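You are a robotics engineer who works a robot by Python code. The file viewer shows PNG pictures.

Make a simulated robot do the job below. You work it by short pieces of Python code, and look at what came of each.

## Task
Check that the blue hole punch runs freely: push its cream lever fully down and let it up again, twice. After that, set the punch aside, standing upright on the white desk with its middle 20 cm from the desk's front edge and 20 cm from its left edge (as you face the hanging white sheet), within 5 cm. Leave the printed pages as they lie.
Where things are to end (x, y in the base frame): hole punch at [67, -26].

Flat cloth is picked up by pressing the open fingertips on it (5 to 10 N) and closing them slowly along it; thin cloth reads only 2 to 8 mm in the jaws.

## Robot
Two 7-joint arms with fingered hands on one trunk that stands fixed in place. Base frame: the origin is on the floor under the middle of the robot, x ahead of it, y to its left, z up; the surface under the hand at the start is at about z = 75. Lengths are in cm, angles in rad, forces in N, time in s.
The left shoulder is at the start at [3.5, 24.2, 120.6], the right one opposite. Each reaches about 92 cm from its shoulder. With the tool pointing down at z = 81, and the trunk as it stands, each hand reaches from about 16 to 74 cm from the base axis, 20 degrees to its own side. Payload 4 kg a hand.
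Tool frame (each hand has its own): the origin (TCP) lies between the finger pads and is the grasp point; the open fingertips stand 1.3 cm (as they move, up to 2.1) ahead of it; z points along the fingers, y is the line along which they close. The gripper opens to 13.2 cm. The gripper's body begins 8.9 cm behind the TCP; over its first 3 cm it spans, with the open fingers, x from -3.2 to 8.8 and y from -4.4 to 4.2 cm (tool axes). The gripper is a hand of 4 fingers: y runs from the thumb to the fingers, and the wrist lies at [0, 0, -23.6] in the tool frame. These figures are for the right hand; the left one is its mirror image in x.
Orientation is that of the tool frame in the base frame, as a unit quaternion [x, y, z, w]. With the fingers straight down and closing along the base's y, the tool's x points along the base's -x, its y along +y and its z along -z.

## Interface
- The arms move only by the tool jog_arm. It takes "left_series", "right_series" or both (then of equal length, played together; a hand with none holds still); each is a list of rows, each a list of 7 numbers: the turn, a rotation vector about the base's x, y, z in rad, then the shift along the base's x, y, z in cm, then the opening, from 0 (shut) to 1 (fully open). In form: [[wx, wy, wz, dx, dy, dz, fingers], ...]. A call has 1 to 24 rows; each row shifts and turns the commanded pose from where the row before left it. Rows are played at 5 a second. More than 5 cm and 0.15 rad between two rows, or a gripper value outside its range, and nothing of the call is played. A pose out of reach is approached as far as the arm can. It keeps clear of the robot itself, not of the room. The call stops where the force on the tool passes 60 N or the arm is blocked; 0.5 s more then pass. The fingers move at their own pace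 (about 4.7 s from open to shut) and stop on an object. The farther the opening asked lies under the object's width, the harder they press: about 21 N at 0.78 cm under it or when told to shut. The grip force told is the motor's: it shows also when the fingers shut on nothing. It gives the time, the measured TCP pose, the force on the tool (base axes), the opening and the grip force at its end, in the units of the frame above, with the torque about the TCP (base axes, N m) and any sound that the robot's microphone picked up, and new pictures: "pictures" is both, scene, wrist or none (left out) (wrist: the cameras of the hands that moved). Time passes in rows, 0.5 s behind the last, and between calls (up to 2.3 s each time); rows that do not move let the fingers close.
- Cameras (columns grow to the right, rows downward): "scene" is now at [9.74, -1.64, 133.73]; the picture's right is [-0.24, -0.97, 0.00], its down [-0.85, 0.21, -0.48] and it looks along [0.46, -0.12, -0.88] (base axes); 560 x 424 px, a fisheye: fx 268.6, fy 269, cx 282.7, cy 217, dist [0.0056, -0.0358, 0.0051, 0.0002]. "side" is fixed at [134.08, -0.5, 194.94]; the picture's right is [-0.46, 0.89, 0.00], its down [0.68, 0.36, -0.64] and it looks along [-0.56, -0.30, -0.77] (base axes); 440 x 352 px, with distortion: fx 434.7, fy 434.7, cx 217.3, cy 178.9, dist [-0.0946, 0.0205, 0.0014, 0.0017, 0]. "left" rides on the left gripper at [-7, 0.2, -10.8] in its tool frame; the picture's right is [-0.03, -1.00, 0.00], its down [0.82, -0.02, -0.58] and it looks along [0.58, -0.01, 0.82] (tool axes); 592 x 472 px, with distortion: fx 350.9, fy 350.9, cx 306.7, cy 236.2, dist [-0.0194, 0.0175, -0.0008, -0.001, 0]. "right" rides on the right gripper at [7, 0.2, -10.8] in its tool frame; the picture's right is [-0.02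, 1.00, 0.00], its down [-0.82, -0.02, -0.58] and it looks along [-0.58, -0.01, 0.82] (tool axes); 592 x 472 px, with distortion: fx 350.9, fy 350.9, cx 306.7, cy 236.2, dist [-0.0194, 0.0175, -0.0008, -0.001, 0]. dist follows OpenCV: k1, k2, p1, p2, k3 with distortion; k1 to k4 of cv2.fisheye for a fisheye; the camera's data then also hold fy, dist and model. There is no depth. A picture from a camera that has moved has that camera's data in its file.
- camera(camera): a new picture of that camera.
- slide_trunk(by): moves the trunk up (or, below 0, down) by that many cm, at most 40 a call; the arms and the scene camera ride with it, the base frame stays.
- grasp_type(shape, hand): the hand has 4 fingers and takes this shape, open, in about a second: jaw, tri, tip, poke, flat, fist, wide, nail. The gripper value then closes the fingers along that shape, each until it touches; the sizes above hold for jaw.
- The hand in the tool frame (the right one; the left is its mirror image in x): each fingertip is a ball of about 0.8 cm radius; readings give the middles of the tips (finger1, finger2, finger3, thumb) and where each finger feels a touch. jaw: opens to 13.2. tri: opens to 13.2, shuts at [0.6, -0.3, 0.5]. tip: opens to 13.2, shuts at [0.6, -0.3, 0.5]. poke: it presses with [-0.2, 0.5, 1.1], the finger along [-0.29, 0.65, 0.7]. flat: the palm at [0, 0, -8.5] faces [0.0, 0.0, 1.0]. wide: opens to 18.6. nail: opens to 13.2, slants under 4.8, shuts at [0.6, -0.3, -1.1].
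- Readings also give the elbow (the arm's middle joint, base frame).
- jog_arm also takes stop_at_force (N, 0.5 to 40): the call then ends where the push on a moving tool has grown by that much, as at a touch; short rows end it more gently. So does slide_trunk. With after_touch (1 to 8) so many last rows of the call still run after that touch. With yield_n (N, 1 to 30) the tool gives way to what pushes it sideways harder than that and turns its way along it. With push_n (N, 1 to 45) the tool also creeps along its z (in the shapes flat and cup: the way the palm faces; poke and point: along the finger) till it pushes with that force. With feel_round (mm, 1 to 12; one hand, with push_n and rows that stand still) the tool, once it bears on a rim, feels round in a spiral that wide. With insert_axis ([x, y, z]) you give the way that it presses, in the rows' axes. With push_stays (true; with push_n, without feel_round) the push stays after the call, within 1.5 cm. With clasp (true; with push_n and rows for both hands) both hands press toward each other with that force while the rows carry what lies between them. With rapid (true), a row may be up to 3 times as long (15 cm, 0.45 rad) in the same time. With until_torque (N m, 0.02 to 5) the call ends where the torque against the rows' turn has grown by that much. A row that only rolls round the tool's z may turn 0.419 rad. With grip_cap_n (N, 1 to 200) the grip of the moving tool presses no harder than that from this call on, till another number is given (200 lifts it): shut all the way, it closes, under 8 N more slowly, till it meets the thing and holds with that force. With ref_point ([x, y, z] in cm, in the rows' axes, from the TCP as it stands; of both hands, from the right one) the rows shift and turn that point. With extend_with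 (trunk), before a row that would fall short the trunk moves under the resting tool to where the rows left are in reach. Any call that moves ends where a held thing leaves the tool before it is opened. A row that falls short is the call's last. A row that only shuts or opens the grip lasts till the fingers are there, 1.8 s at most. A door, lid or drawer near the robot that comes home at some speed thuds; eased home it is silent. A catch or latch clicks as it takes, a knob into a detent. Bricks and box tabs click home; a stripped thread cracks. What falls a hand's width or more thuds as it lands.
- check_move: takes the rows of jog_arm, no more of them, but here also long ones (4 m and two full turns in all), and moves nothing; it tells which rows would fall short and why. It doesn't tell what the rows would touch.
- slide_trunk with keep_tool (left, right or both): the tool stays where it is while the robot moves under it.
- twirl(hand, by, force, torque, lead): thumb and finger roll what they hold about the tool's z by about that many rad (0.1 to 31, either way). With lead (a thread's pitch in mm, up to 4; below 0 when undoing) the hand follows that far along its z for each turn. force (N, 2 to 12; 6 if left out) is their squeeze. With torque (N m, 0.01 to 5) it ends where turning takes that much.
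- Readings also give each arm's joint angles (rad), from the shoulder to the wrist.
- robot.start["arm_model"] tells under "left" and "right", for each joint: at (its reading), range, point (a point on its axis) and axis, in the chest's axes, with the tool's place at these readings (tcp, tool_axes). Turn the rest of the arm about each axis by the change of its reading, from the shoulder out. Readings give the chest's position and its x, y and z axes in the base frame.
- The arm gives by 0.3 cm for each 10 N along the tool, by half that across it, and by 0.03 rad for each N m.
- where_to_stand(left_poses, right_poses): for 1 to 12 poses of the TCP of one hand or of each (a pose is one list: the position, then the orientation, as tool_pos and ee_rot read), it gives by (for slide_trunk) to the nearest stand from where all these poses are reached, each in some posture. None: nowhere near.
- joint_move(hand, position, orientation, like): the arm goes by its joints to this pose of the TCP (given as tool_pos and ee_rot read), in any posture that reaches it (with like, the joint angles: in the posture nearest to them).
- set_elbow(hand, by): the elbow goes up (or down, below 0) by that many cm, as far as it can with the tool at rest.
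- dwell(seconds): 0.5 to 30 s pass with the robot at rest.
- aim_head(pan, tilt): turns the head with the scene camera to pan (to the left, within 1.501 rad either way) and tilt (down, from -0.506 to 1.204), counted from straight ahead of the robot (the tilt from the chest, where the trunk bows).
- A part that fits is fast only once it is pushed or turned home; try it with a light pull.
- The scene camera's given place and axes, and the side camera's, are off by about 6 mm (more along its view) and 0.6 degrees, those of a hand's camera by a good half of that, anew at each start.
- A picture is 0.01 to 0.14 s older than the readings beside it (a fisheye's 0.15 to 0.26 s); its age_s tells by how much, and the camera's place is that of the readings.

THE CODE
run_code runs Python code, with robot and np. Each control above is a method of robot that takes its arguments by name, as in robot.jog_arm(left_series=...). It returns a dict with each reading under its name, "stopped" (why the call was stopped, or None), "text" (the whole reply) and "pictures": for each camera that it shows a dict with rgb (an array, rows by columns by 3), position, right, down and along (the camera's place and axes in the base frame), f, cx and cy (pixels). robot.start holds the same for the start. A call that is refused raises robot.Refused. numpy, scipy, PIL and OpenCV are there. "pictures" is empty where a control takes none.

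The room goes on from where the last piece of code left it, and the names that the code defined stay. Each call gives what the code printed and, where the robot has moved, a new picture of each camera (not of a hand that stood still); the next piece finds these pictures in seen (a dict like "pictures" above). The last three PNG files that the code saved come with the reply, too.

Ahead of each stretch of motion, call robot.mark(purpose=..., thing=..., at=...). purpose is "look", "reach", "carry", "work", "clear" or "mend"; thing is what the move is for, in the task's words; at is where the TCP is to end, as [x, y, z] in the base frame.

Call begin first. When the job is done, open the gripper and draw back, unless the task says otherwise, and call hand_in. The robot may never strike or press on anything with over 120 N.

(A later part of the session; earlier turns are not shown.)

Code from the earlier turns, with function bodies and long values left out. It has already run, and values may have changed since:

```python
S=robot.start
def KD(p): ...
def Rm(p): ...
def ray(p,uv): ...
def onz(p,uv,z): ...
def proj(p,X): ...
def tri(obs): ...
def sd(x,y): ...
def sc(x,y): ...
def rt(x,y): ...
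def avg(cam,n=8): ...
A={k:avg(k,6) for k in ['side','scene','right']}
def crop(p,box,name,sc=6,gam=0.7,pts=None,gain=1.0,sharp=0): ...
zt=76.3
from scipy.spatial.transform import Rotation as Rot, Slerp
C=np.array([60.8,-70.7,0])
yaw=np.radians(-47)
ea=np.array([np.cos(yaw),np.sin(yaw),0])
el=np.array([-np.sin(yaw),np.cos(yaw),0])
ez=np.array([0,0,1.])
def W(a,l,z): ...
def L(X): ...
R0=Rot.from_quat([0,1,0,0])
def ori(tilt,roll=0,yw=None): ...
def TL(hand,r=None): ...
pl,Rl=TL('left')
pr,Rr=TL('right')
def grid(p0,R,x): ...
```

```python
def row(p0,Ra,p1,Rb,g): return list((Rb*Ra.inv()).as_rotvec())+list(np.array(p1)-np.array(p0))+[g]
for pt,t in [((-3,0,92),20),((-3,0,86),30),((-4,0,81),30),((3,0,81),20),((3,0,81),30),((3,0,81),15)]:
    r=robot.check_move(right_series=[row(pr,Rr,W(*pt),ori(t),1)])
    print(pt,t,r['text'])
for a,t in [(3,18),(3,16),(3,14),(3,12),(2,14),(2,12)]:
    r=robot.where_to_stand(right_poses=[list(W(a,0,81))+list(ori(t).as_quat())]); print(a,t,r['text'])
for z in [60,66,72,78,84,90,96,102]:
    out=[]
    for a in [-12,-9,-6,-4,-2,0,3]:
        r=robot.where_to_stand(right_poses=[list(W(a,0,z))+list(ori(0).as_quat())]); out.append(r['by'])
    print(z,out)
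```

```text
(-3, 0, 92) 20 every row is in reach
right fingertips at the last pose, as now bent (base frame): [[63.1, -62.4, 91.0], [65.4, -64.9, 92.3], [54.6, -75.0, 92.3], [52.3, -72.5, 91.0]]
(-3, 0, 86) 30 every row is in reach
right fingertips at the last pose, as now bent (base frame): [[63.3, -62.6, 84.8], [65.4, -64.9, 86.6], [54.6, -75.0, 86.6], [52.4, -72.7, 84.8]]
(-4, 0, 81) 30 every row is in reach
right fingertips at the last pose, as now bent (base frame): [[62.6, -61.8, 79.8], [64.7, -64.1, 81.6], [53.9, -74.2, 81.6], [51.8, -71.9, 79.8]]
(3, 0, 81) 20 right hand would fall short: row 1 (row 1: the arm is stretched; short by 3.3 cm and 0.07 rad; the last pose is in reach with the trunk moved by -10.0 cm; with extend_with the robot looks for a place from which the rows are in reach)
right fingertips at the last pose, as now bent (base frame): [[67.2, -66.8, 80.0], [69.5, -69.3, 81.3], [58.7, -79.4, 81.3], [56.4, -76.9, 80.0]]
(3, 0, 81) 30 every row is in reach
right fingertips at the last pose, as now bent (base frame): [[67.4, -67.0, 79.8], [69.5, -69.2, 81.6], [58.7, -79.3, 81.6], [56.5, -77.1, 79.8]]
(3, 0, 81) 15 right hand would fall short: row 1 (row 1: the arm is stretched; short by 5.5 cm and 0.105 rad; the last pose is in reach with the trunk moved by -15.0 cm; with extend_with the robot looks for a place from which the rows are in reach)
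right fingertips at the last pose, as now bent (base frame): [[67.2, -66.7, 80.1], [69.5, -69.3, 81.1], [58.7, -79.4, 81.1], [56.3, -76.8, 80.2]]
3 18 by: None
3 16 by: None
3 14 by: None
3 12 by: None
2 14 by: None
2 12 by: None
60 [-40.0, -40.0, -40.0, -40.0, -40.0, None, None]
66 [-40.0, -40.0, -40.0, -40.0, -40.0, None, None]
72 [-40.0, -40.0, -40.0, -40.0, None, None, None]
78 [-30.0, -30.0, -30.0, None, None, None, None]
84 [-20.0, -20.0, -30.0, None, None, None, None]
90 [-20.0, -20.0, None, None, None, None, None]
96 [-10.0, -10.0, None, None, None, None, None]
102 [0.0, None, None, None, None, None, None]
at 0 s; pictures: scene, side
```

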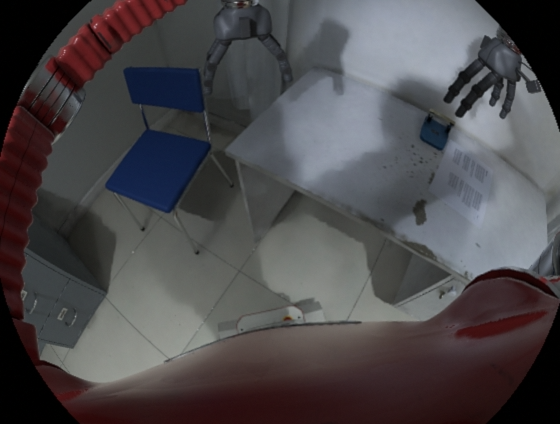

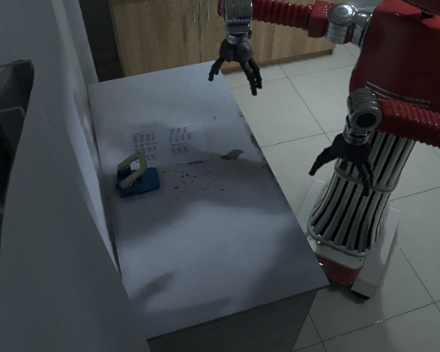

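```python
def ease(n):
    t=np.linspace(0,1,n+1); return 0.35*t+0.65*(3*t**2-2*t**3)
def line(p0,Ra,p1,Rb,g,n):
    s=np.diff(ease(n)); w=(Rb*Ra.inv()).as_rotvec(); d=np.array(p1)-np.array(p0)
    return [[float(x) for x in list(w*k)+list(d*k)+[g]] for k in s]
def show(r):
    global last; last=r
    p,R=TL('right',r); z=R.apply([0,0,1])
    print('t',r['clock'],'stopped',r['stopped'],'| tcp',p,'loc',L(p),'tilt',round(np.degrees(np.arctan2(z@ea,-z[2])),1))
    F=np.array(r['right_wrist_force']); print(' F(a,l,z)',np.array([F@ea,F@el,F[2]]),'M',r['right_moment'],'grip',r['right_grip_width'],r['right_grasp_force'])
    print(' tips loc',L(p+R.apply(r['right_fingertips'])).round(2).tolist()); print(' tips',r['right_fingertips'],'q',r['right_joint angles'],'elbow',r['right_elbow'])
tg=W(-10,0,113)
rows=line(pr,Rr,tg,ori(13),0.55,11)
c=robot.check_move(right_series=rows); print(c['text'])
if c['text'].startswith('every row'):
    robot.mark(purpose='reach',thing='cream lever of the hole punch',at=[float(x) for x in W(-0.5,0,88)])
    r=robot.jog_arm(right_series=rows); show(r); print(r['text'])
    V1=avg('right',5)
```

```text
every row is in reach
right fingertips at the last pose, as now bent (base frame): [[58.3, -57.2, 112.2], [60.7, -59.8, 113.0], [49.8, -69.9, 113.0], [47.5, -67.3, 112.2]]
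t 3.4 stopped None | tcp [ 54.03 -63.33 113.  ] loc [-10.01   0.08 113.  ] tilt 13.0
 F(a,l,z) [ 0.15 -0.14 -0.2 ] M [-0.06, 0.0, 0.03] grip 7.22 0.0
 tips loc [[-11.68, 4.53, 111.99], [-8.03, 4.41, 112.82], [-8.05, -4.25, 112.89], [-11.68, -4.4, 112.11]]
 tips [[1.86, 4.45, 0.62], [-1.89, 4.33, 0.63], [-1.88, -4.33, 0.54], [1.83, -4.48, 0.48]] q [1.552, 1.108, -0.918, 1.138, -2.039, 1.908, 2.264] elbow [21.66, -54.57, 121.23]
clock: 3.4
left_tool_pos: [54.14, -5.75, 107.11]
left_ee_rot: [0.0, 1.0, 0.0, -0.001]
left_wrist_force: [-0.6, 0.1, 0.0]
left_moment: [0.0, 0.0, -0.02]
left_grip_width: 13.19
left_grasp_force: 0.2
left_shape: jaw
left_fingertips: [[-1.77, 7.42, 0.44], [1.87, 7.37, 0.58], [1.81, -7.39, 0.5], [-1.8, -7.43, 0.55]]
left_joint angles: [1.667, 0.026, -1.316, 1.197, -1.627, 1.826, -0.401]
left_elbow: [38.8, 22.29, 123.0]
right_tool_pos: [54.03, -63.33, 113.0]
right_ee_rot: [0.396, 0.911, -0.044, 0.104]
right_wrist_force: [0.0, -0.2, -0.2]
right_moment: [-0.06, 0.0, 0.03]
right_grip_width: 7.22
right_grasp_force: 0.0
right_shape: jaw
right_fingertips: [[1.86, 4.45, 0.62], [-1.89, 4.33, 0.63], [-1.88, -4.33, 0.54], [1.83, -4.48, 0.48]]
right_joint angles: [1.552, 1.108, -0.918, 1.138, -2.039, 1.908, 2.264]
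right_elbow: [21.66, -54.57, 121.23]
right joints allow a turn about the tool's z of: [0.698, -5.236]
trunk travel left (down, up): [-43.2, 32.3]
chest position: [1.61, 0.03, 120.55]
chest axes: [[0.9984, 0.0001, -0.0568], [-0.0001, 1.0, 0.0001], [0.0568, -0.0001, 0.9984]]
head pan, tilt: [-0.244, 1.073]
at 3 s; pictures: scene, right, side
```

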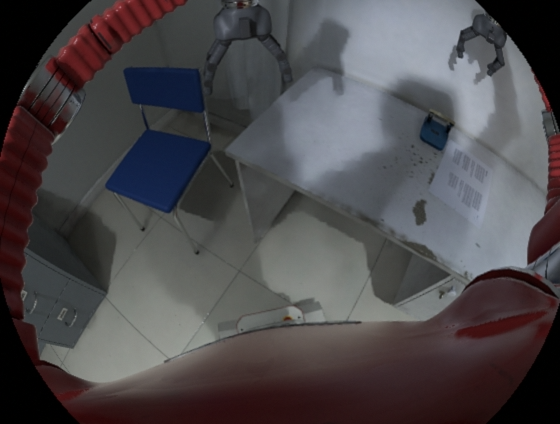

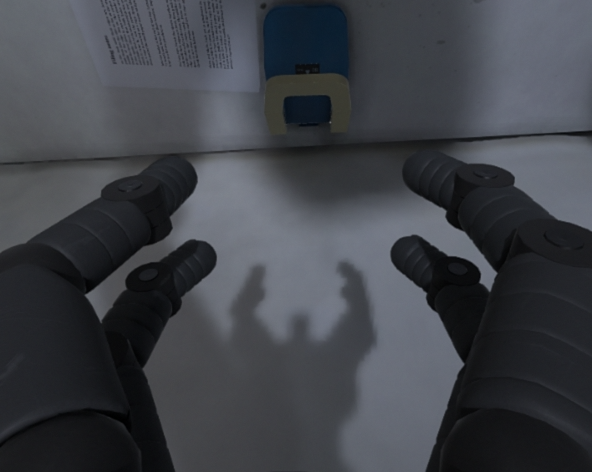

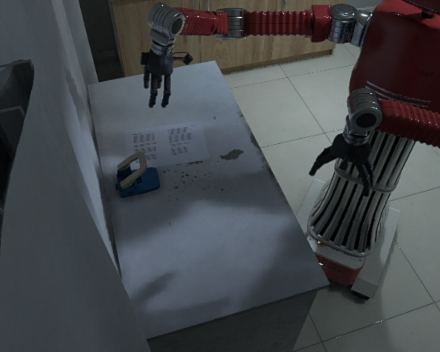

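```python
r=robot.slide_trunk(by=-20); show(r); print(r['text'])
V2=avg('right',5); A2={k:avg(k,5) for k in ['side','scene']}
crop(V1,(230,0,390,160),'a.png',6,gain=2.2,sharp=1)
crop(V2,(190,30,430,290),'b.png',4,gain=2.2,sharp=1)
```

```text
t 6.5 stopped None | tcp [ 53.87 -63.41  93.23] loc [-10.06  -0.1   93.23] tilt 13.0
 F(a,l,z) [0.13 0.29 0.6 ] M [-0.01, -0.01, 0.01] grip 7.22 0.0
 tips loc [[-11.73, 4.35, 92.21], [-8.08, 4.23, 93.04], [-8.1, -4.43, 93.13], [-11.73, -4.58, 92.35]]
 tips [[1.86, 4.45, 0.62], [-1.89, 4.33, 0.63], [-1.88, -4.33, 0.54], [1.83, -4.48, 0.48]] q [1.536, 1.192, -0.67, 1.321, -2.051, 2.007, 2.293] elbow [23.0, -56.7, 98.54]
clock: 6.5
left_tool_pos: [54.16, -5.66, 87.17]
left_ee_rot: [0.0, 1.0, 0.0, -0.001]
left_wrist_force: [-0.3, 0.6, -0.9]
left_moment: [-0.01, 0.0, 0.01]
left_grip_width: 13.19
left_grasp_force: 0.0
left_shape: jaw
left_fingertips: [[-1.77, 7.42, 0.44], [1.87, 7.37, 0.58], [1.81, -7.39, 0.5], [-1.8, -7.43, 0.55]]
left_joint angles: [1.862, 0.084, -1.344, 1.395, -1.548, 1.81, -0.25]
left_elbow: [42.96, 24.34, 103.2]
right_tool_pos: [53.87, -63.41, 93.23]
right_ee_rot: [0.396, 0.911, -0.045, 0.104]
right_wrist_force: [0.3, 0.1, 0.6]
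right_moment: [-0.01, -0.01, 0.01]
right_grip_width: 7.22
right_grasp_force: 0.0
right_shape: jaw
right_fingertips: [[1.86, 4.45, 0.62], [-1.89, 4.33, 0.63], [-1.88, -4.33, 0.54], [1.83, -4.48, 0.48]]
right_joint angles: [1.536, 1.192, -0.67, 1.321, -2.051, 2.007, 2.293]
right_elbow: [23.0, -56.7, 98.54]
trunk travel left (down, up): [-23.2, 52.3]
chest position: [5.94, 0.01, 100.51]
chest axes: [[0.9739, 0.0001, -0.2272], [-0.0001, 1.0, 0.0], [0.2272, 0.0, 0.9739]]
head pan, tilt: [-0.244, 1.073]
at 7 s; pictures: scene, right, left, side, a.png, b.png
```

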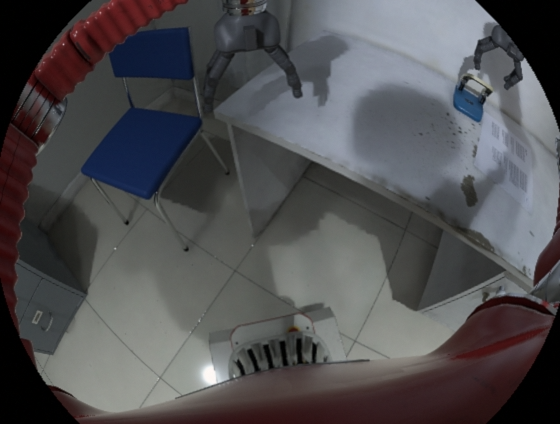

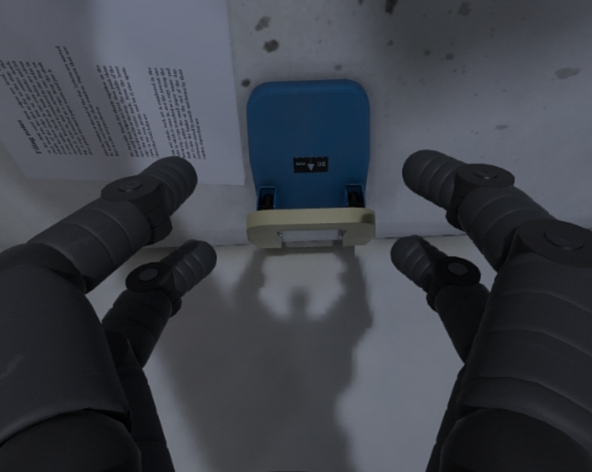

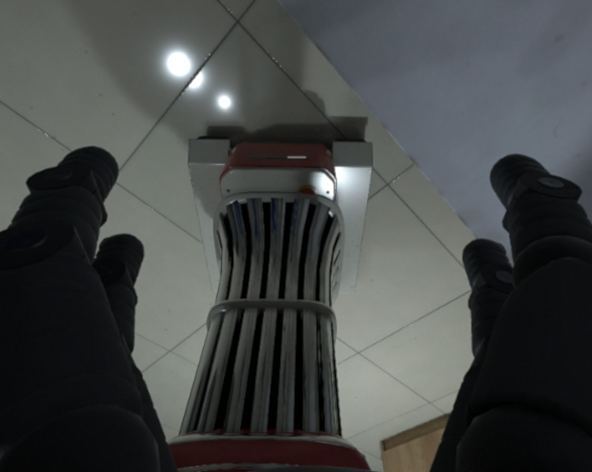

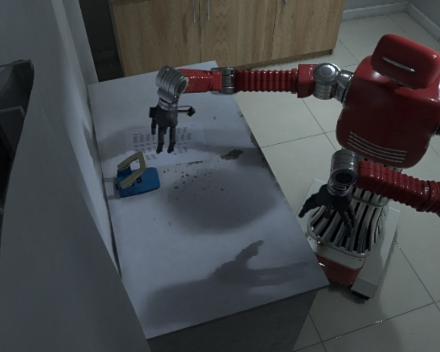

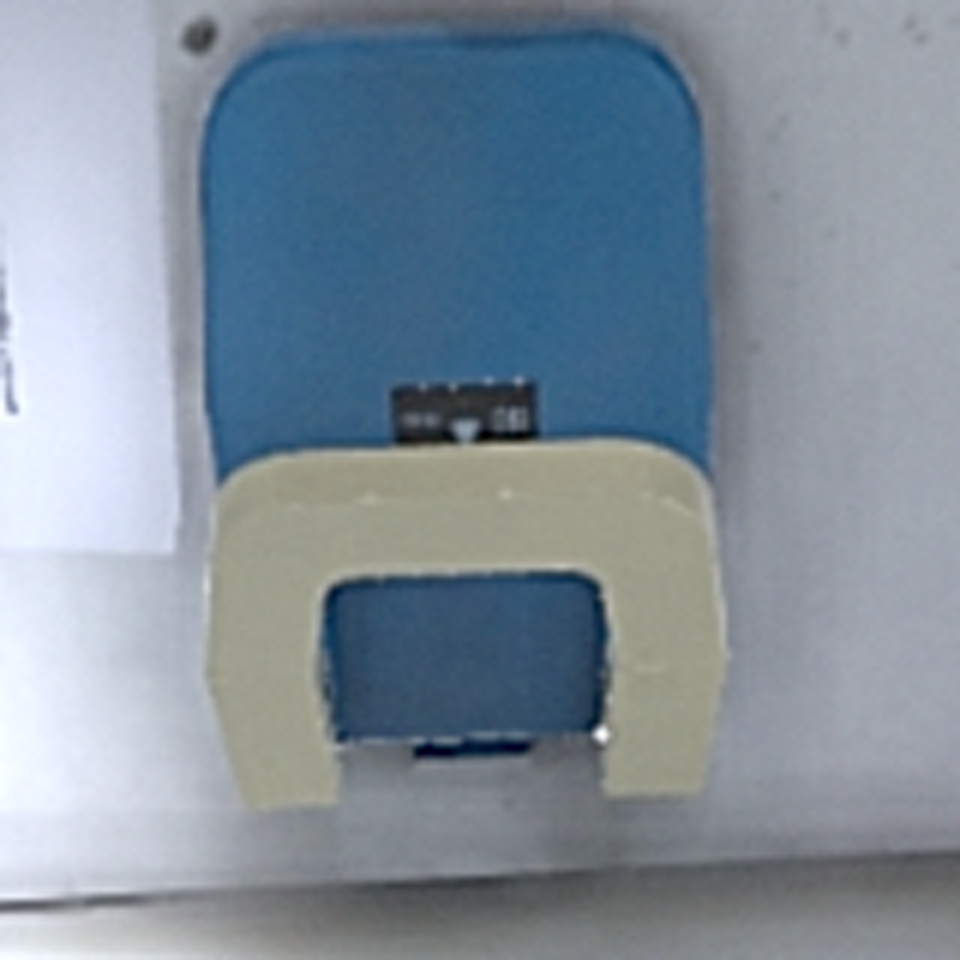

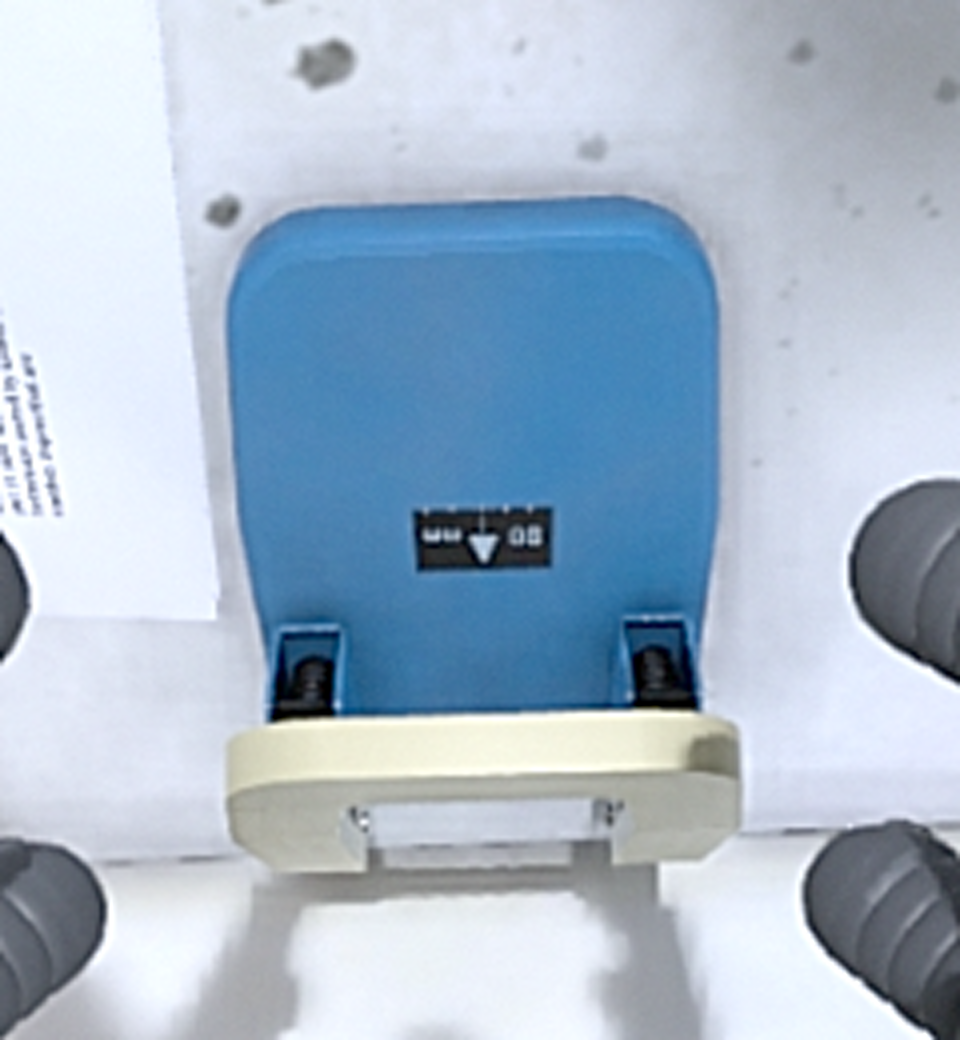

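```python
def v1(x,y): return (230+(x+.5)/6-.5,(y+.5)/6-.5)
def v2(x,y): return (190+(x+.5)/4-.5,30+(y+.5)/4-.5)
for n,a,b in [('spot',(199,36),(222,210)),('label fr',(392,385),(414,509)),('label fl',(537,381),(553,506)),('page corner',(177,553),(217,620)),
  ('bar front low',(463,443),(483,711)),('bar front top',(463,497),(484,775)),('bar inner top',(465,574),(484,800)),
  ('rear R in',(338,805),(367,870)),('rear R out',(246,808),(277,871)),('rear L in',(606,795),(614,864)),('rear L out',(704,793),(703,860)),
  ('wide R',(207,680),(231,838)),('wide L',(727,660),(742,826))]:
    X,e=tri([(V1,v1(*a)),(V2,v2(*b))]); print(n,L(X),e)
for n,b in [('cheek R out',(276,628)),('cheek L out',(688,618)),('cheek R in',(342,626))]:
    print(n,L(onz(V2,v2(*b),77)))
for uv in [(251,247),(380,240),(465,235)]: print('desk back',L(onz(V2,uv,75)))
crop(A2['scene'],(435,55,515,135),'a.png',10,gain=1.2,sharp=1)
```

```text
spot [-6.71 -4.93 74.16] [0.04, 0.04]
label fr [-0.71 -1.38 76.04] [0.06, 0.06]
label fl [-0.77  1.71 76.16] [0.08, 0.08]
page corner [ 3.5  -6.61 74.62] [0.05, 0.05]
bar front low [-3.58  0.1  85.64] [0.04, 0.04]
bar front top [-3.09  0.09 86.61] [0.04, 0.04]
bar inner top [-1.08  0.08 85.3 ] [0.04, 0.04]
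rear R in [ 6.67 -2.86 80.33] [0.09, 0.09]
rear R out [ 6.73 -5.   80.25] [0.03, 0.03]
rear L in [ 6.46  3.11 80.5 ] [0.07, 0.07]
rear L out [ 6.56  5.29 80.35] [0.06, 0.06]
wide R [ 1.87 -5.07 83.44] [0.05, 0.05]
wide L [ 1.56  5.16 83.72] [0.06, 0.06]
cheek R out [ 1.83 -4.65 77.  ]
cheek L out [ 1.82  4.92 77.  ]
cheek R in [ 1.82 -3.11 77.  ]
desk back [12.87 -7.14 75.  ]
desk back [12.1   8.26 75.  ]
desk back [11.54 18.14 75.  ]
at 7 s; pictures: a.png
```

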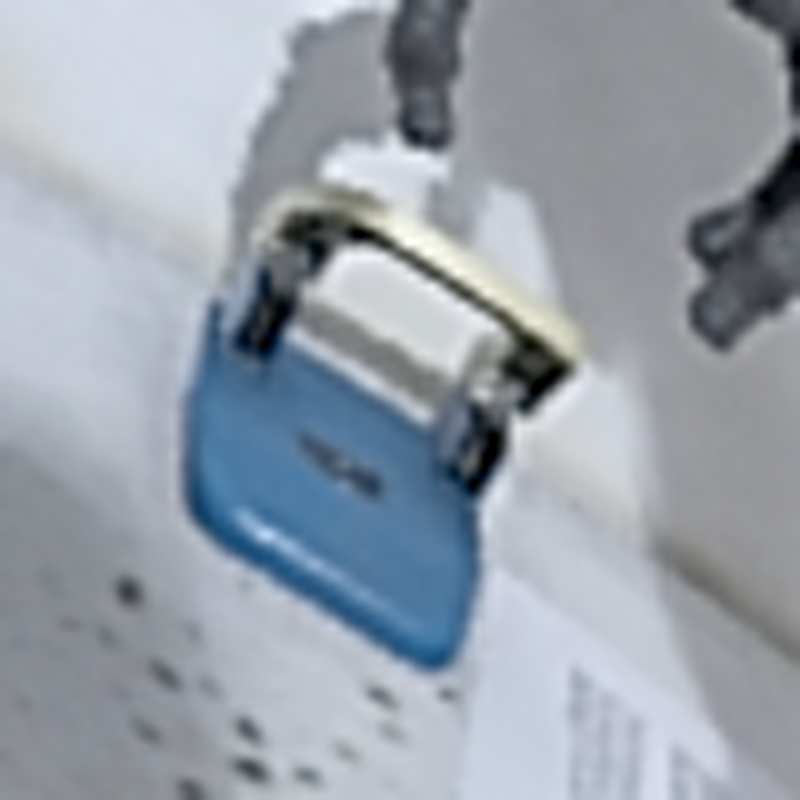

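```python
from scipy.optimize import least_squares
p,R=TL('right',last); tips=p+R.apply(last['right_fingertips'])
print(proj(V2,tips))
def sc2(x,y): return (435+(x+.5)/10-.5,55+(y+.5)/10-.5)
views={'side':(A['side'],0),'sc':(A['scene'],1),'sc2':(A2['scene'],1),'r0':(A['right'],2),'v1':(V1,2),'v2':(V2,2)}
obs={
'label':{'side':sd(388,455),'sc':sc(350,425),'sc2':sc2(340,466),'r0':rt(524,396),'v2':v2(483,539),'v1':v1(465,420)},
'spot':{'sc':sc(423,627),'sc2':sc2(449,694),'r0':rt(521,90),'v1':v1(199,36),'v2':v2(222,210)},
'spot2':{'side':sd(645,367),'sc':sc(352,635),'sc2':sc2(379,696),'r0':rt(658,79),'v2':v2(325,62)},
'page':{'r0':rt(252,291),'v1':v1(177,553),'v2':v2(217,620),'sc':sc(503,495)},
'rearL':{'r0':rt(510,729),'v1':v1(704,793),'v2':v2(703,860)},
'rearLin':{'r0':rt(440,685),'v1':v1(606,795),'v2':v2(614,864)},
'rearR':{'v1':v1(246,808),'v2':v2(277,871),'side':sd(171,305)},
'fl':{'side':(329,284),'sc':(225,151)},
'bl':{'r0':(341,388),'sc':(314,68)},
'barlow':{'v1':v1(463,443),'v2':v2(483,711)},'bartop':{'v1':v1(463,497),'v2':v2(484,775)},'barin':{'v1':v1(465,574),'v2':v2(484,800)},
'wideR':{'v1':v1(207,680),'v2':v2(231,838)},'wideL':{'v1':v1(727,660),'v2':v2(742,826)},
}
tipuv=np.array([(425,172),(409.5,254),(197.5,258),(174.5,178)])
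def cor(p,d):
    q=dict(p); M=Rm(p); q['position']=p['position']+M.T@d[:3]; M2=Rot.from_rotvec(d[3:]).as_matrix()@M
    q['right'],q['down'],q['along']=M2; return q
names=list(obs); X0=np.array([tri([(views[v][0],uv) for v,uv in obs[n].items()])[0] for n in names])
sig=np.array([[.4,.4,.6,.007,.007,.007]]*2+[[.22,.22,.35,.004,.004,.004]])
def res(x):
    d=x[:18].reshape(3,6)*sig; X=x[18:].reshape(-1,3); out=list(x[:18])
    cv={v:cor(pp,d[i]) for v,(pp,i) in views.items()}
    for n,Xi in zip(names,X):
        for v,uv in obs[n].items(): out+=list((proj(cv[v],Xi)[0]-uv)/(1.0 if n in('fl','bl') else 0.5))
    out+=list(((proj(cv['v2'],tips)-tipuv)/2.5).ravel())
    zs=np.array([X[names.index(n)][2] for n in ['spot','spot2','fl','bl','page']]); out+=list((zs-zs.mean())/0.1)
    return np.array(out)
s=least_squares(res,np.r_[np.zeros(18),X0.ravel()],loss='soft_l1'); D=s.x[:18].reshape(3,6)*sig
print(s.cost,s.x[:18])
for n,Xi in zip(names,s.x[18:].reshape(-1,3)): print(n,L(Xi),Xi)
crop(V2,(120,130,480,300),'a.png',4,gain=2,pts=[[t] for t in tips])
```

```text
[[429.   165.09]
 [410.18 249.92]
 [200.51 255.5 ]
 [174.67 173.71]]
8.892448759035839 [-0.01  0.12  0.12  0.47  0.04  0.37 -0.24 -0.1   0.13  0.08  0.06  0.7
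 -0.1  -0.66 -0.2  -0.04 -1.44 -0.19]
label [-0.11  0.36 76.1 ] [ 60.99 -70.37  76.1 ]
spot [-7.04 -4.65 74.63] [ 52.6  -68.72  74.63]
spot2 [-9.74 -2.35 74.65] [ 52.44 -65.17  74.65]
page [ 3.34 -6.37 74.61] [ 58.41 -77.49  74.61]
rearL [ 6.43  5.53 80.26] [ 69.23 -71.63  80.26]
rearLin [ 6.35  3.35 80.36] [ 67.58 -73.06  80.36]
rearR [ 6.45 -4.76 80.32] [ 61.72 -78.66  80.32]
fl [-49.2   54.33  74.62] [66.98  2.34 74.62]
bl [ 8.81 55.77 74.63] [107.6  -39.11  74.63]
barlow [-3.73  0.26 85.58] [ 58.45 -67.8   85.58]
bartop [-3.23  0.25 86.54] [ 58.78 -68.17  86.54]
barin [-1.23  0.25 85.23] [ 60.14 -69.63  85.23]
wideR [ 1.72 -4.87 83.39] [ 58.41 -75.28  83.39]
wideL [ 1.42  5.36 83.64] [ 65.69 -68.08  83.64]
at 7 s; pictures: a.png
```

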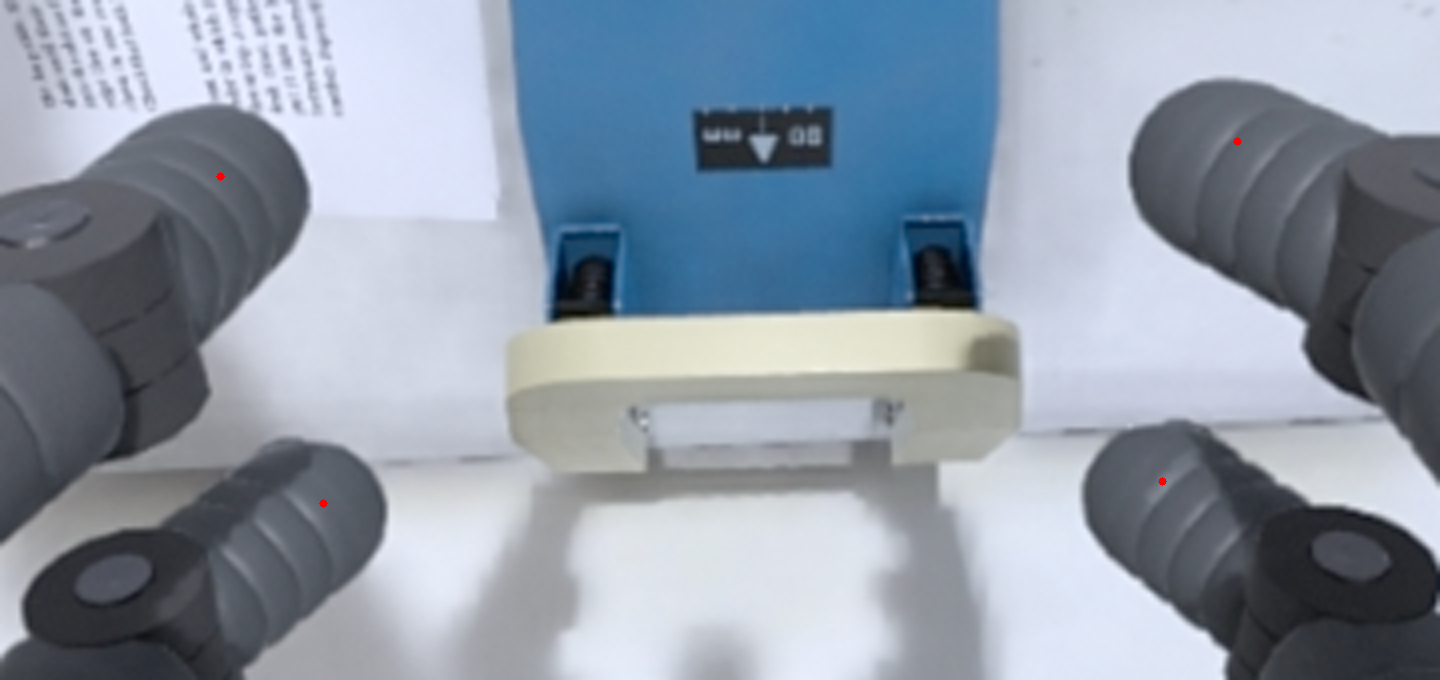

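```python
piv=np.array([5.5,80.1]); LC=0.28; Rp=ori(13)
def arc(phi):
    f=np.radians(phi); s_=9.81-0.8*np.radians(max(0,33-phi))
    c=piv+s_*np.array([-np.cos(f),np.sin(f)])+1.47*np.array([np.sin(f),np.cos(f)])
    return W(c[0],LC,c[1])-Rp.apply([1.8,0,0.5])
def bez(pts,Ra,Rb,g,n):
    t=ease(n); pts=np.array(pts,float)
    def B(u):
        q=pts.copy()
        while len(q)>1: q=q[:-1]*(1-u)+q[1:]*u
        return q[0]
    X=np.array([B(u) for u in t]); w=(Rb*Ra.inv()).as_rotvec()
    return [[float(x) for x in list(w*k)+list(d)+[g]] for k,d in zip(np.diff(t),np.diff(X,axis=0))]
p,R=TL('right',last); tg=arc(40); print(L(tg),L(arc(33)),L(arc(0)))
rows=bez([p,tg+ez*4,tg],R,Rp,0,13)
c=robot.check_move(right_series=rows+[row(tg,Rp,arc(15),Rp,0),row(arc(15),Rp,arc(-8),Rp,0)]); print(c['text'])
if c['text'].startswith('every row'):
    robot.mark(purpose='reach',thing='cream lever of the hole punch',at=[float(x) for x in tg])
    r=robot.jog_arm(right_series=rows); show(r)
    crop(avg('side',4),(90,100,190,215),'a.png',8,gain=1.6,sharp=1)
    crop(avg('scene',4),(435,25,535,135),'b.png',8,gain=1.2,sharp=1)
```

```text
[ 0.57  0.28 88.42] [-0.29  0.28 87.57] [-2.21  0.28 82.46]
every row is in reach
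right fingertips at the last pose, as now bent (base frame): [[61.7, -64.7, 80.0], [64.1, -67.3, 80.8], [57.7, -73.3, 80.8], [55.3, -70.7, 80.1]]
t 9.6 stopped None | tcp [ 61.48 -70.89  88.35] loc [ 0.6   0.37 88.35] tilt 12.9
 F(a,l,z) [ 0.15 -0.14  0.3 ] M [0.01, 0.0, 0.0] grip 0.02 2.9
 tips loc [[-1.11, 1.0, 87.49], [2.51, 0.96, 88.19], [2.5, -0.29, 88.22], [-0.99, -0.2, 87.44]]
 tips [[1.86, 0.63, 0.46], [-1.82, 0.59, 0.58], [-1.82, -0.66, 0.55], [1.76, -0.57, 0.53]] q [1.773, 0.932, -0.857, 0.599, -2.262, 1.716, 1.918] elbow [31.07, -51.22, 101.86]
at 10 s; pictures: scene, right, side, a.png, b.png
```

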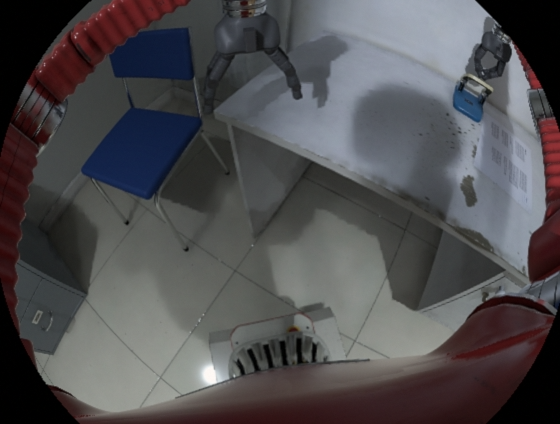

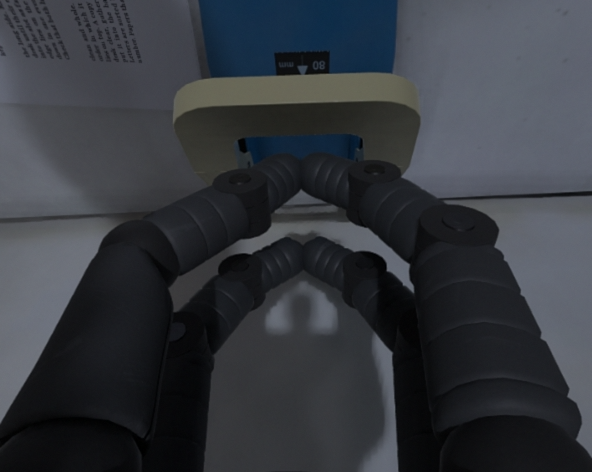

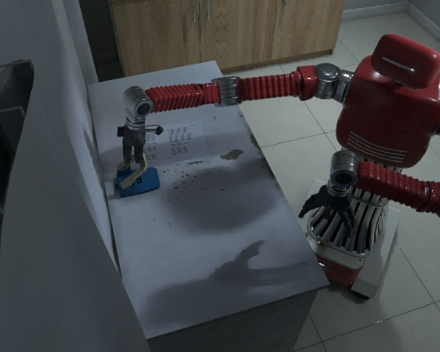

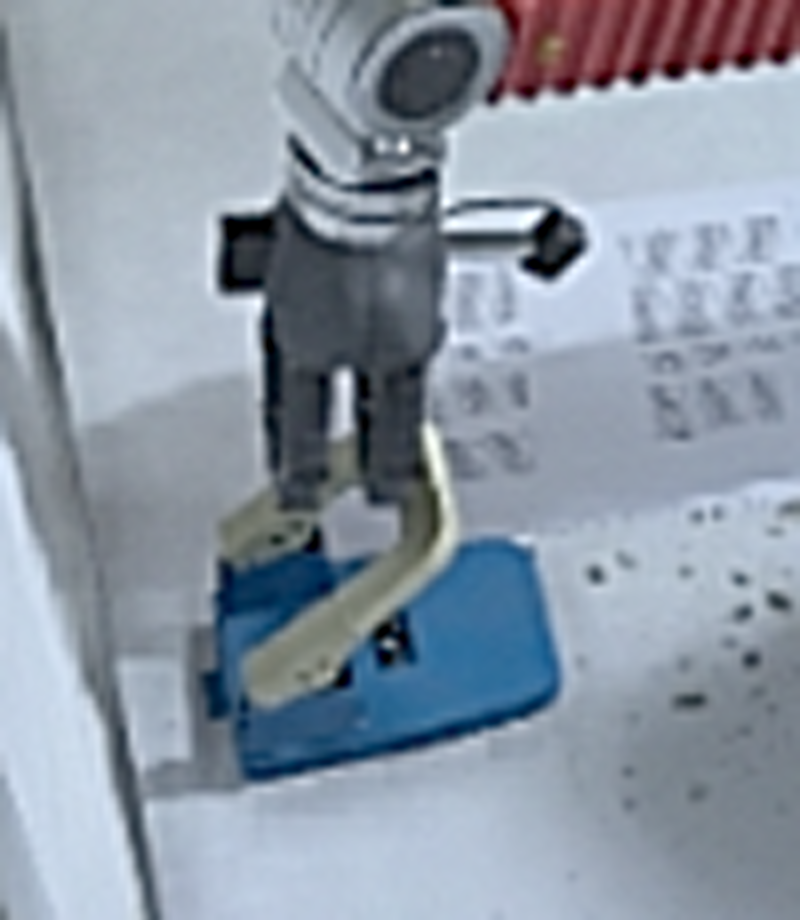

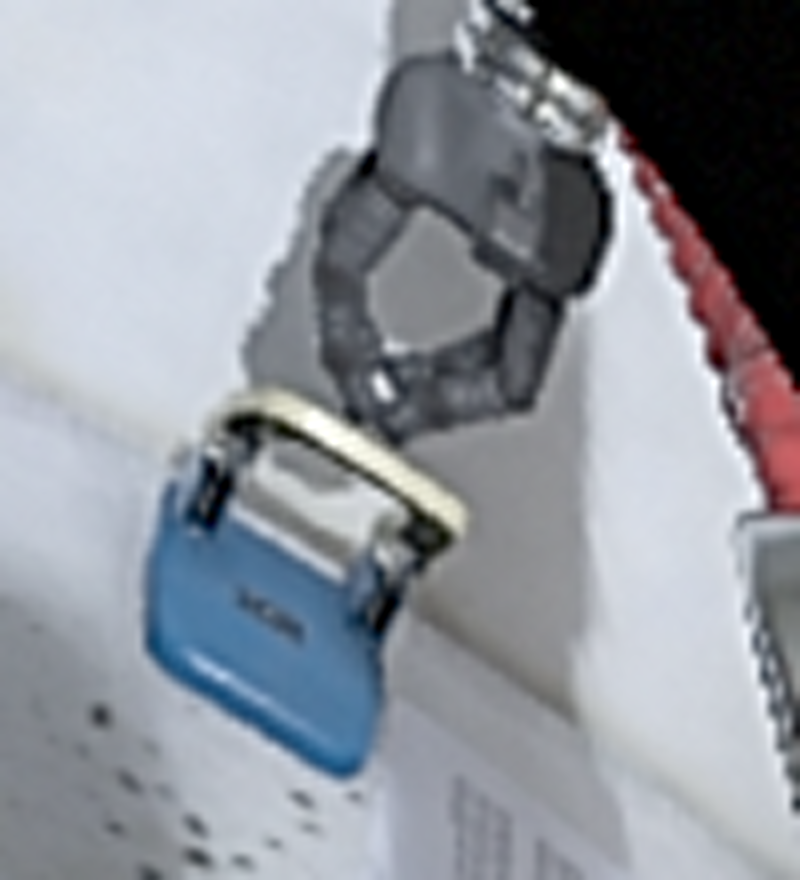

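```python
V3=seen['right']
for n,a,b,c in [('low',(463,443),(483,711),(298,74)),('top',(463,497),(484,775),(298,104)),('in',(465,574),(484,800),(299,135))]:
    X,e=tri([(cor(V1,D[2]),v1(*a)),(cor(V2,D[2]),v2(*b)),(cor(V3,D[2]),c)]); print(n,L(X),e)
def arcrows(p,phis,g=0):
    X=np.array([p]+[arc(f) for f in phis]); return [[0,0,0]+[float(x) for x in d]+[g] for d in np.diff(X,axis=0)]
def pics():
    crop(avg('side',4),(90,110,190,215),'a.png',8,gain=1.6,sharp=1)
    crop(avg('scene',4),(435,35,535,135),'b.png',8,gain=1.2,sharp=1)
if abs(L(X)[0]+1.2)<0.4 and abs(X[2]-85.25)<0.4:
    p,R=TL('right',last)
    robot.mark(purpose='work',thing='cream lever of the hole punch',at=[float(x) for x in arc(0)])
    r=robot.jog_arm(right_series=arcrows(p,np.linspace(37.5,12,11)),stop_at_force=25); show(r); print(r['text']); pics()
```

```text
low [-3.66  0.26 85.51] [0.04, 0.0, 0.04]
top [-3.14  0.25 86.47] [0.05, 0.01, 0.06]
in [-1.2   0.23 85.22] [0.03, 0.02, 0.05]
t 12.3 stopped None | tcp [ 59.81 -69.11  84.57] loc [-1.84  0.36 84.57] tilt 13.0
 F(a,l,z) [0.42 0.01 5.8 ] M [0.11, 0.08, 0.03] grip 0.02 20.8
 tips loc [[-3.56, 0.93, 83.74], [-0.06, 0.91, 84.54], [-0.04, -0.16, 84.64], [-3.48, -0.1, 83.78]]
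 tips [[1.86, 0.57, 0.42], [-1.73, 0.55, 0.43], [-1.77, -0.52, 0.34], [1.78, -0.46, 0.4]] q [1.553, 1.065, -0.803, 0.915, -2.142, 1.724, 2.084] elbow [27.01, -53.83, 97.92]
clock: 12.3
left_tool_pos: [54.18, -5.61, 87.1]
left_ee_rot: [0.0, 1.0, -0.001, -0.002]
left_wrist_force: [0.4, -0.1, 0.3]
left_moment: [-0.01, 0.0, -0.01]
left_grip_width: 13.19
left_grasp_force: 0.1
left_shape: jaw
left_fingertips: [[-1.77, 7.42, 0.44], [1.87, 7.37, 0.58], [1.81, -7.39, 0.5], [-1.8, -7.43, 0.55]]
left_joint angles: [1.857, 0.086, -1.346, 1.396, -1.55, 1.808, -0.251]
left_elbow: [43.42, 24.42, 103.3]
right_tool_pos: [59.81, -69.11, 84.57]
right_ee_rot: [0.395, 0.911, -0.045, 0.104]
right_wrist_force: [0.3, -0.3, 5.8]
right_moment: [0.11, 0.08, 0.03]
right_grip_width: 0.02
right_grasp_force: 20.8
right_shape: jaw
right_fingertips: [[1.86, 0.57, 0.42], [-1.73, 0.55, 0.43], [-1.77, -0.52, 0.34], [1.78, -0.46, 0.4]]
right_joint angles: [1.553, 1.065, -0.803, 0.915, -2.142, 1.724, 2.084]
right_elbow: [27.01, -53.83, 97.92]
right joints allow a turn about the tool's z of: [0.873, -5.061]
trunk travel left (down, up): [-23.2, 52.3]
chest position: [5.91, 0.08, 100.65]
chest axes: [[0.9741, -0.0001, -0.2259], [0.0, 1.0, -0.0003], [0.2259, 0.0003, 0.9741]]
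head pan, tilt: [-0.244, 1.073]
at 12 s; pictures: scene, right, side, a.png, b.png
```

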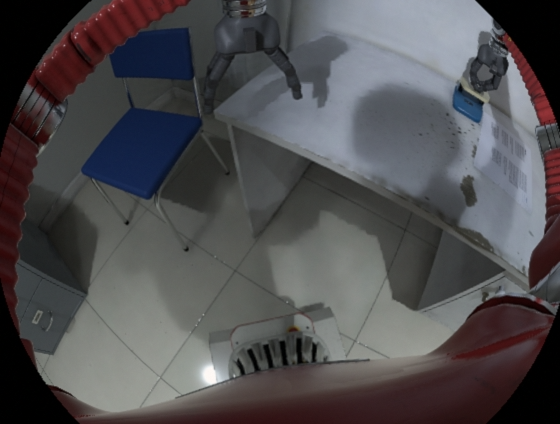

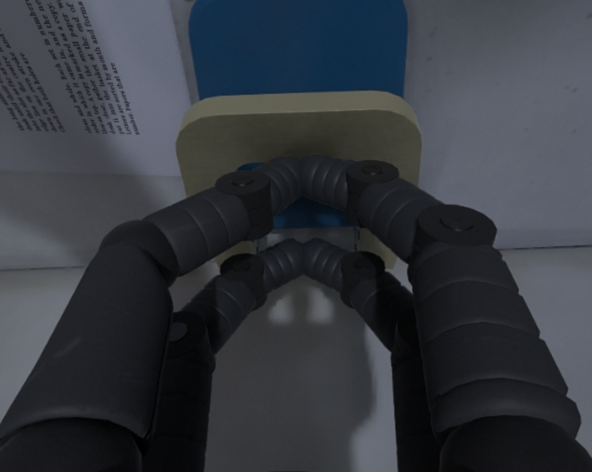

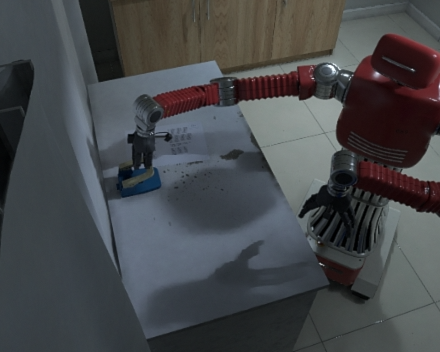

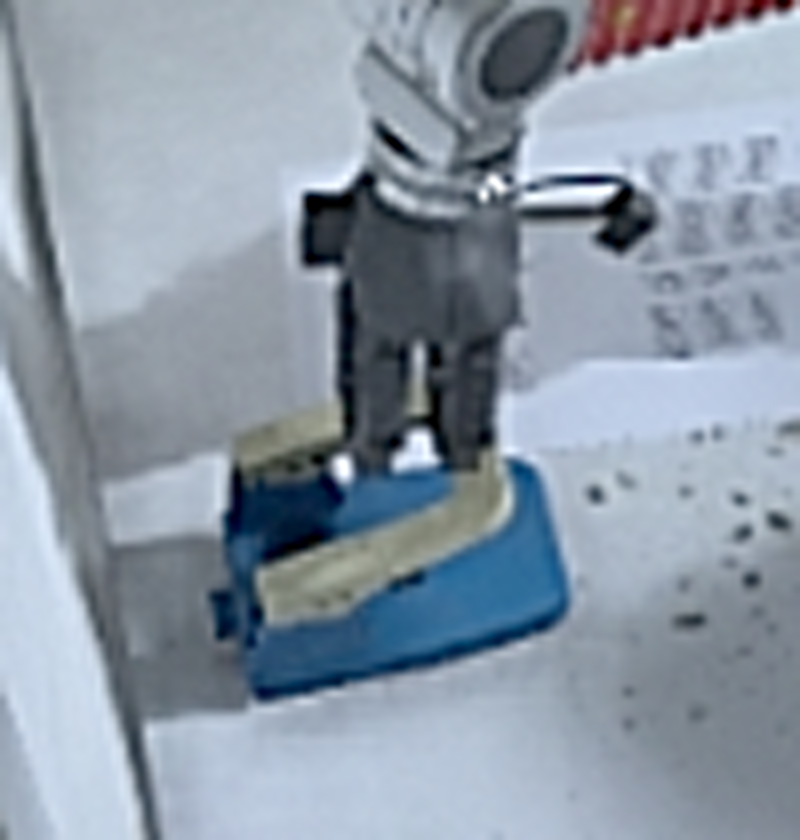

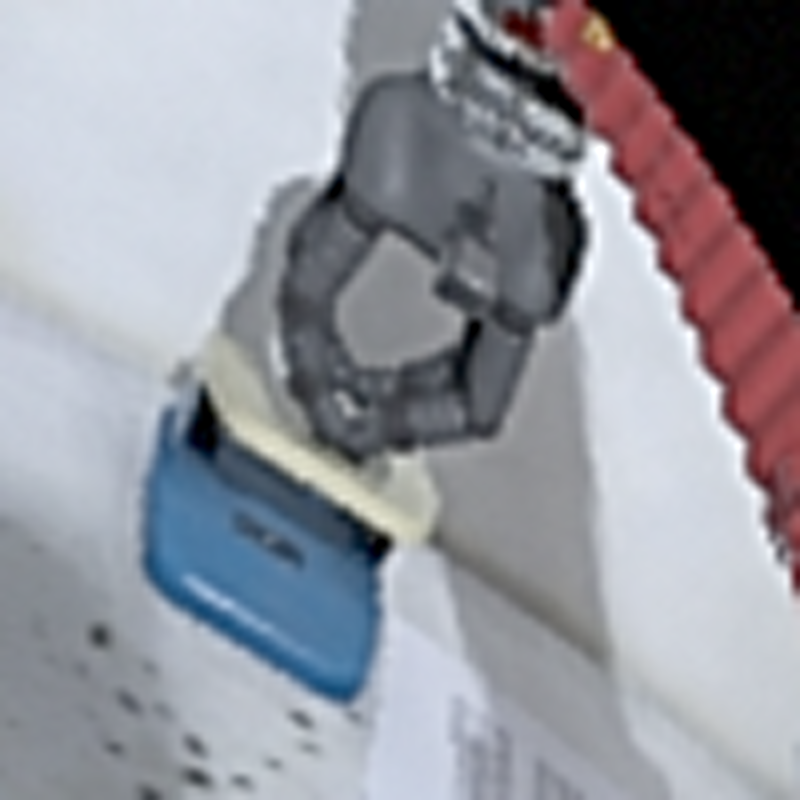

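```python
def barcheck(V,r,phi,uvs):
    p,R=TL('right',r); t=p+R.apply(r['right_fingertips']); b=(t[0]+t[3])/2
    f=np.radians(phi); n=np.sin(f)*ea+np.cos(f)*ez; u=-np.cos(f)*ea+np.sin(f)*ez; c=b-0.75*n; out=[]
    for uv in uvs:
        o,d=ray(cor(V,D[2]),uv); X=o+d*((c-o)@n)/(d@n); print(uv,L(X),'ahead of contact',round((X-c)@u,2)); out.append((X-c)@u)
    return out
o=barcheck(seen['right'],last,12,[(298,111.5),(298,161)])
if 0.7<o[0]<2.0:
    p,R=TL('right',last)
    r=robot.jog_arm(right_series=arcrows(p,np.linspace(10,-16,17)),stop_at_force=13); show(r); print(r['text']); pics()
```

```text
(298, 111.5) [-5.95  0.28 83.51] ahead of contact 2.33
(298, 161) [-3.78  0.2  83.05] ahead of contact 0.11
at 12 s; pictures: none, as the robot has not moved
```

```python
V4=avg('right',4); A4={k:avg(k,5) for k in ['side','scene']}
f0=np.radians(32.7); u0=np.array([-np.cos(f0),np.sin(f0)]); n0=np.array([np.sin(f0),np.cos(f0)]); F0=np.array([-3.17,86.49])
def lever(pv,dphi,sh=0):
    def T(s_,l,h):
        q=F0-s_*u0+h*n0-pv; c,s=np.cos(np.radians(dphi)),np.sin(np.radians(dphi))
        q=np.array([c*q[0]-s*q[1],s*q[0]+c*q[1]])+pv; return W(q[0]+sh,0.25+l+0.012*(q[0]+3),q[1])
    half=[(0,2.9),(0.15,3.6),(0.6,4.25),(1.5,4.6),(5.6,5.12),(11.45,5.14),(11.45,2.98),(2.8,2.75),(2.35,2.3)]
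    top=[T(s,l,0) for s,l in half]+[T(s,-l,0) for s,l in half[::-1]]; top.append(top[0])
    return [top,[T(0,2.9,-1.09),T(0,-2.9,-1.09)]]
m=lever(np.array([5.3,79.0]),19)
crop(cor(V4,D[2]),(150,0,450,300),'a.png',3.5,gain=2.2,pts=m)
crop(cor(A4['side'],D[0]),(100,135,180,215),'b.png',11,gain=1.6,sharp=1,pts=m)
crop(cor(V3,D[2]),(150,0,450,300),'c.png',3.5,gain=2.2,pts=lever(np.array([5.3,79.0]),0))
```

```text
at 12 s; pictures: a.png, b.png, c.png
```

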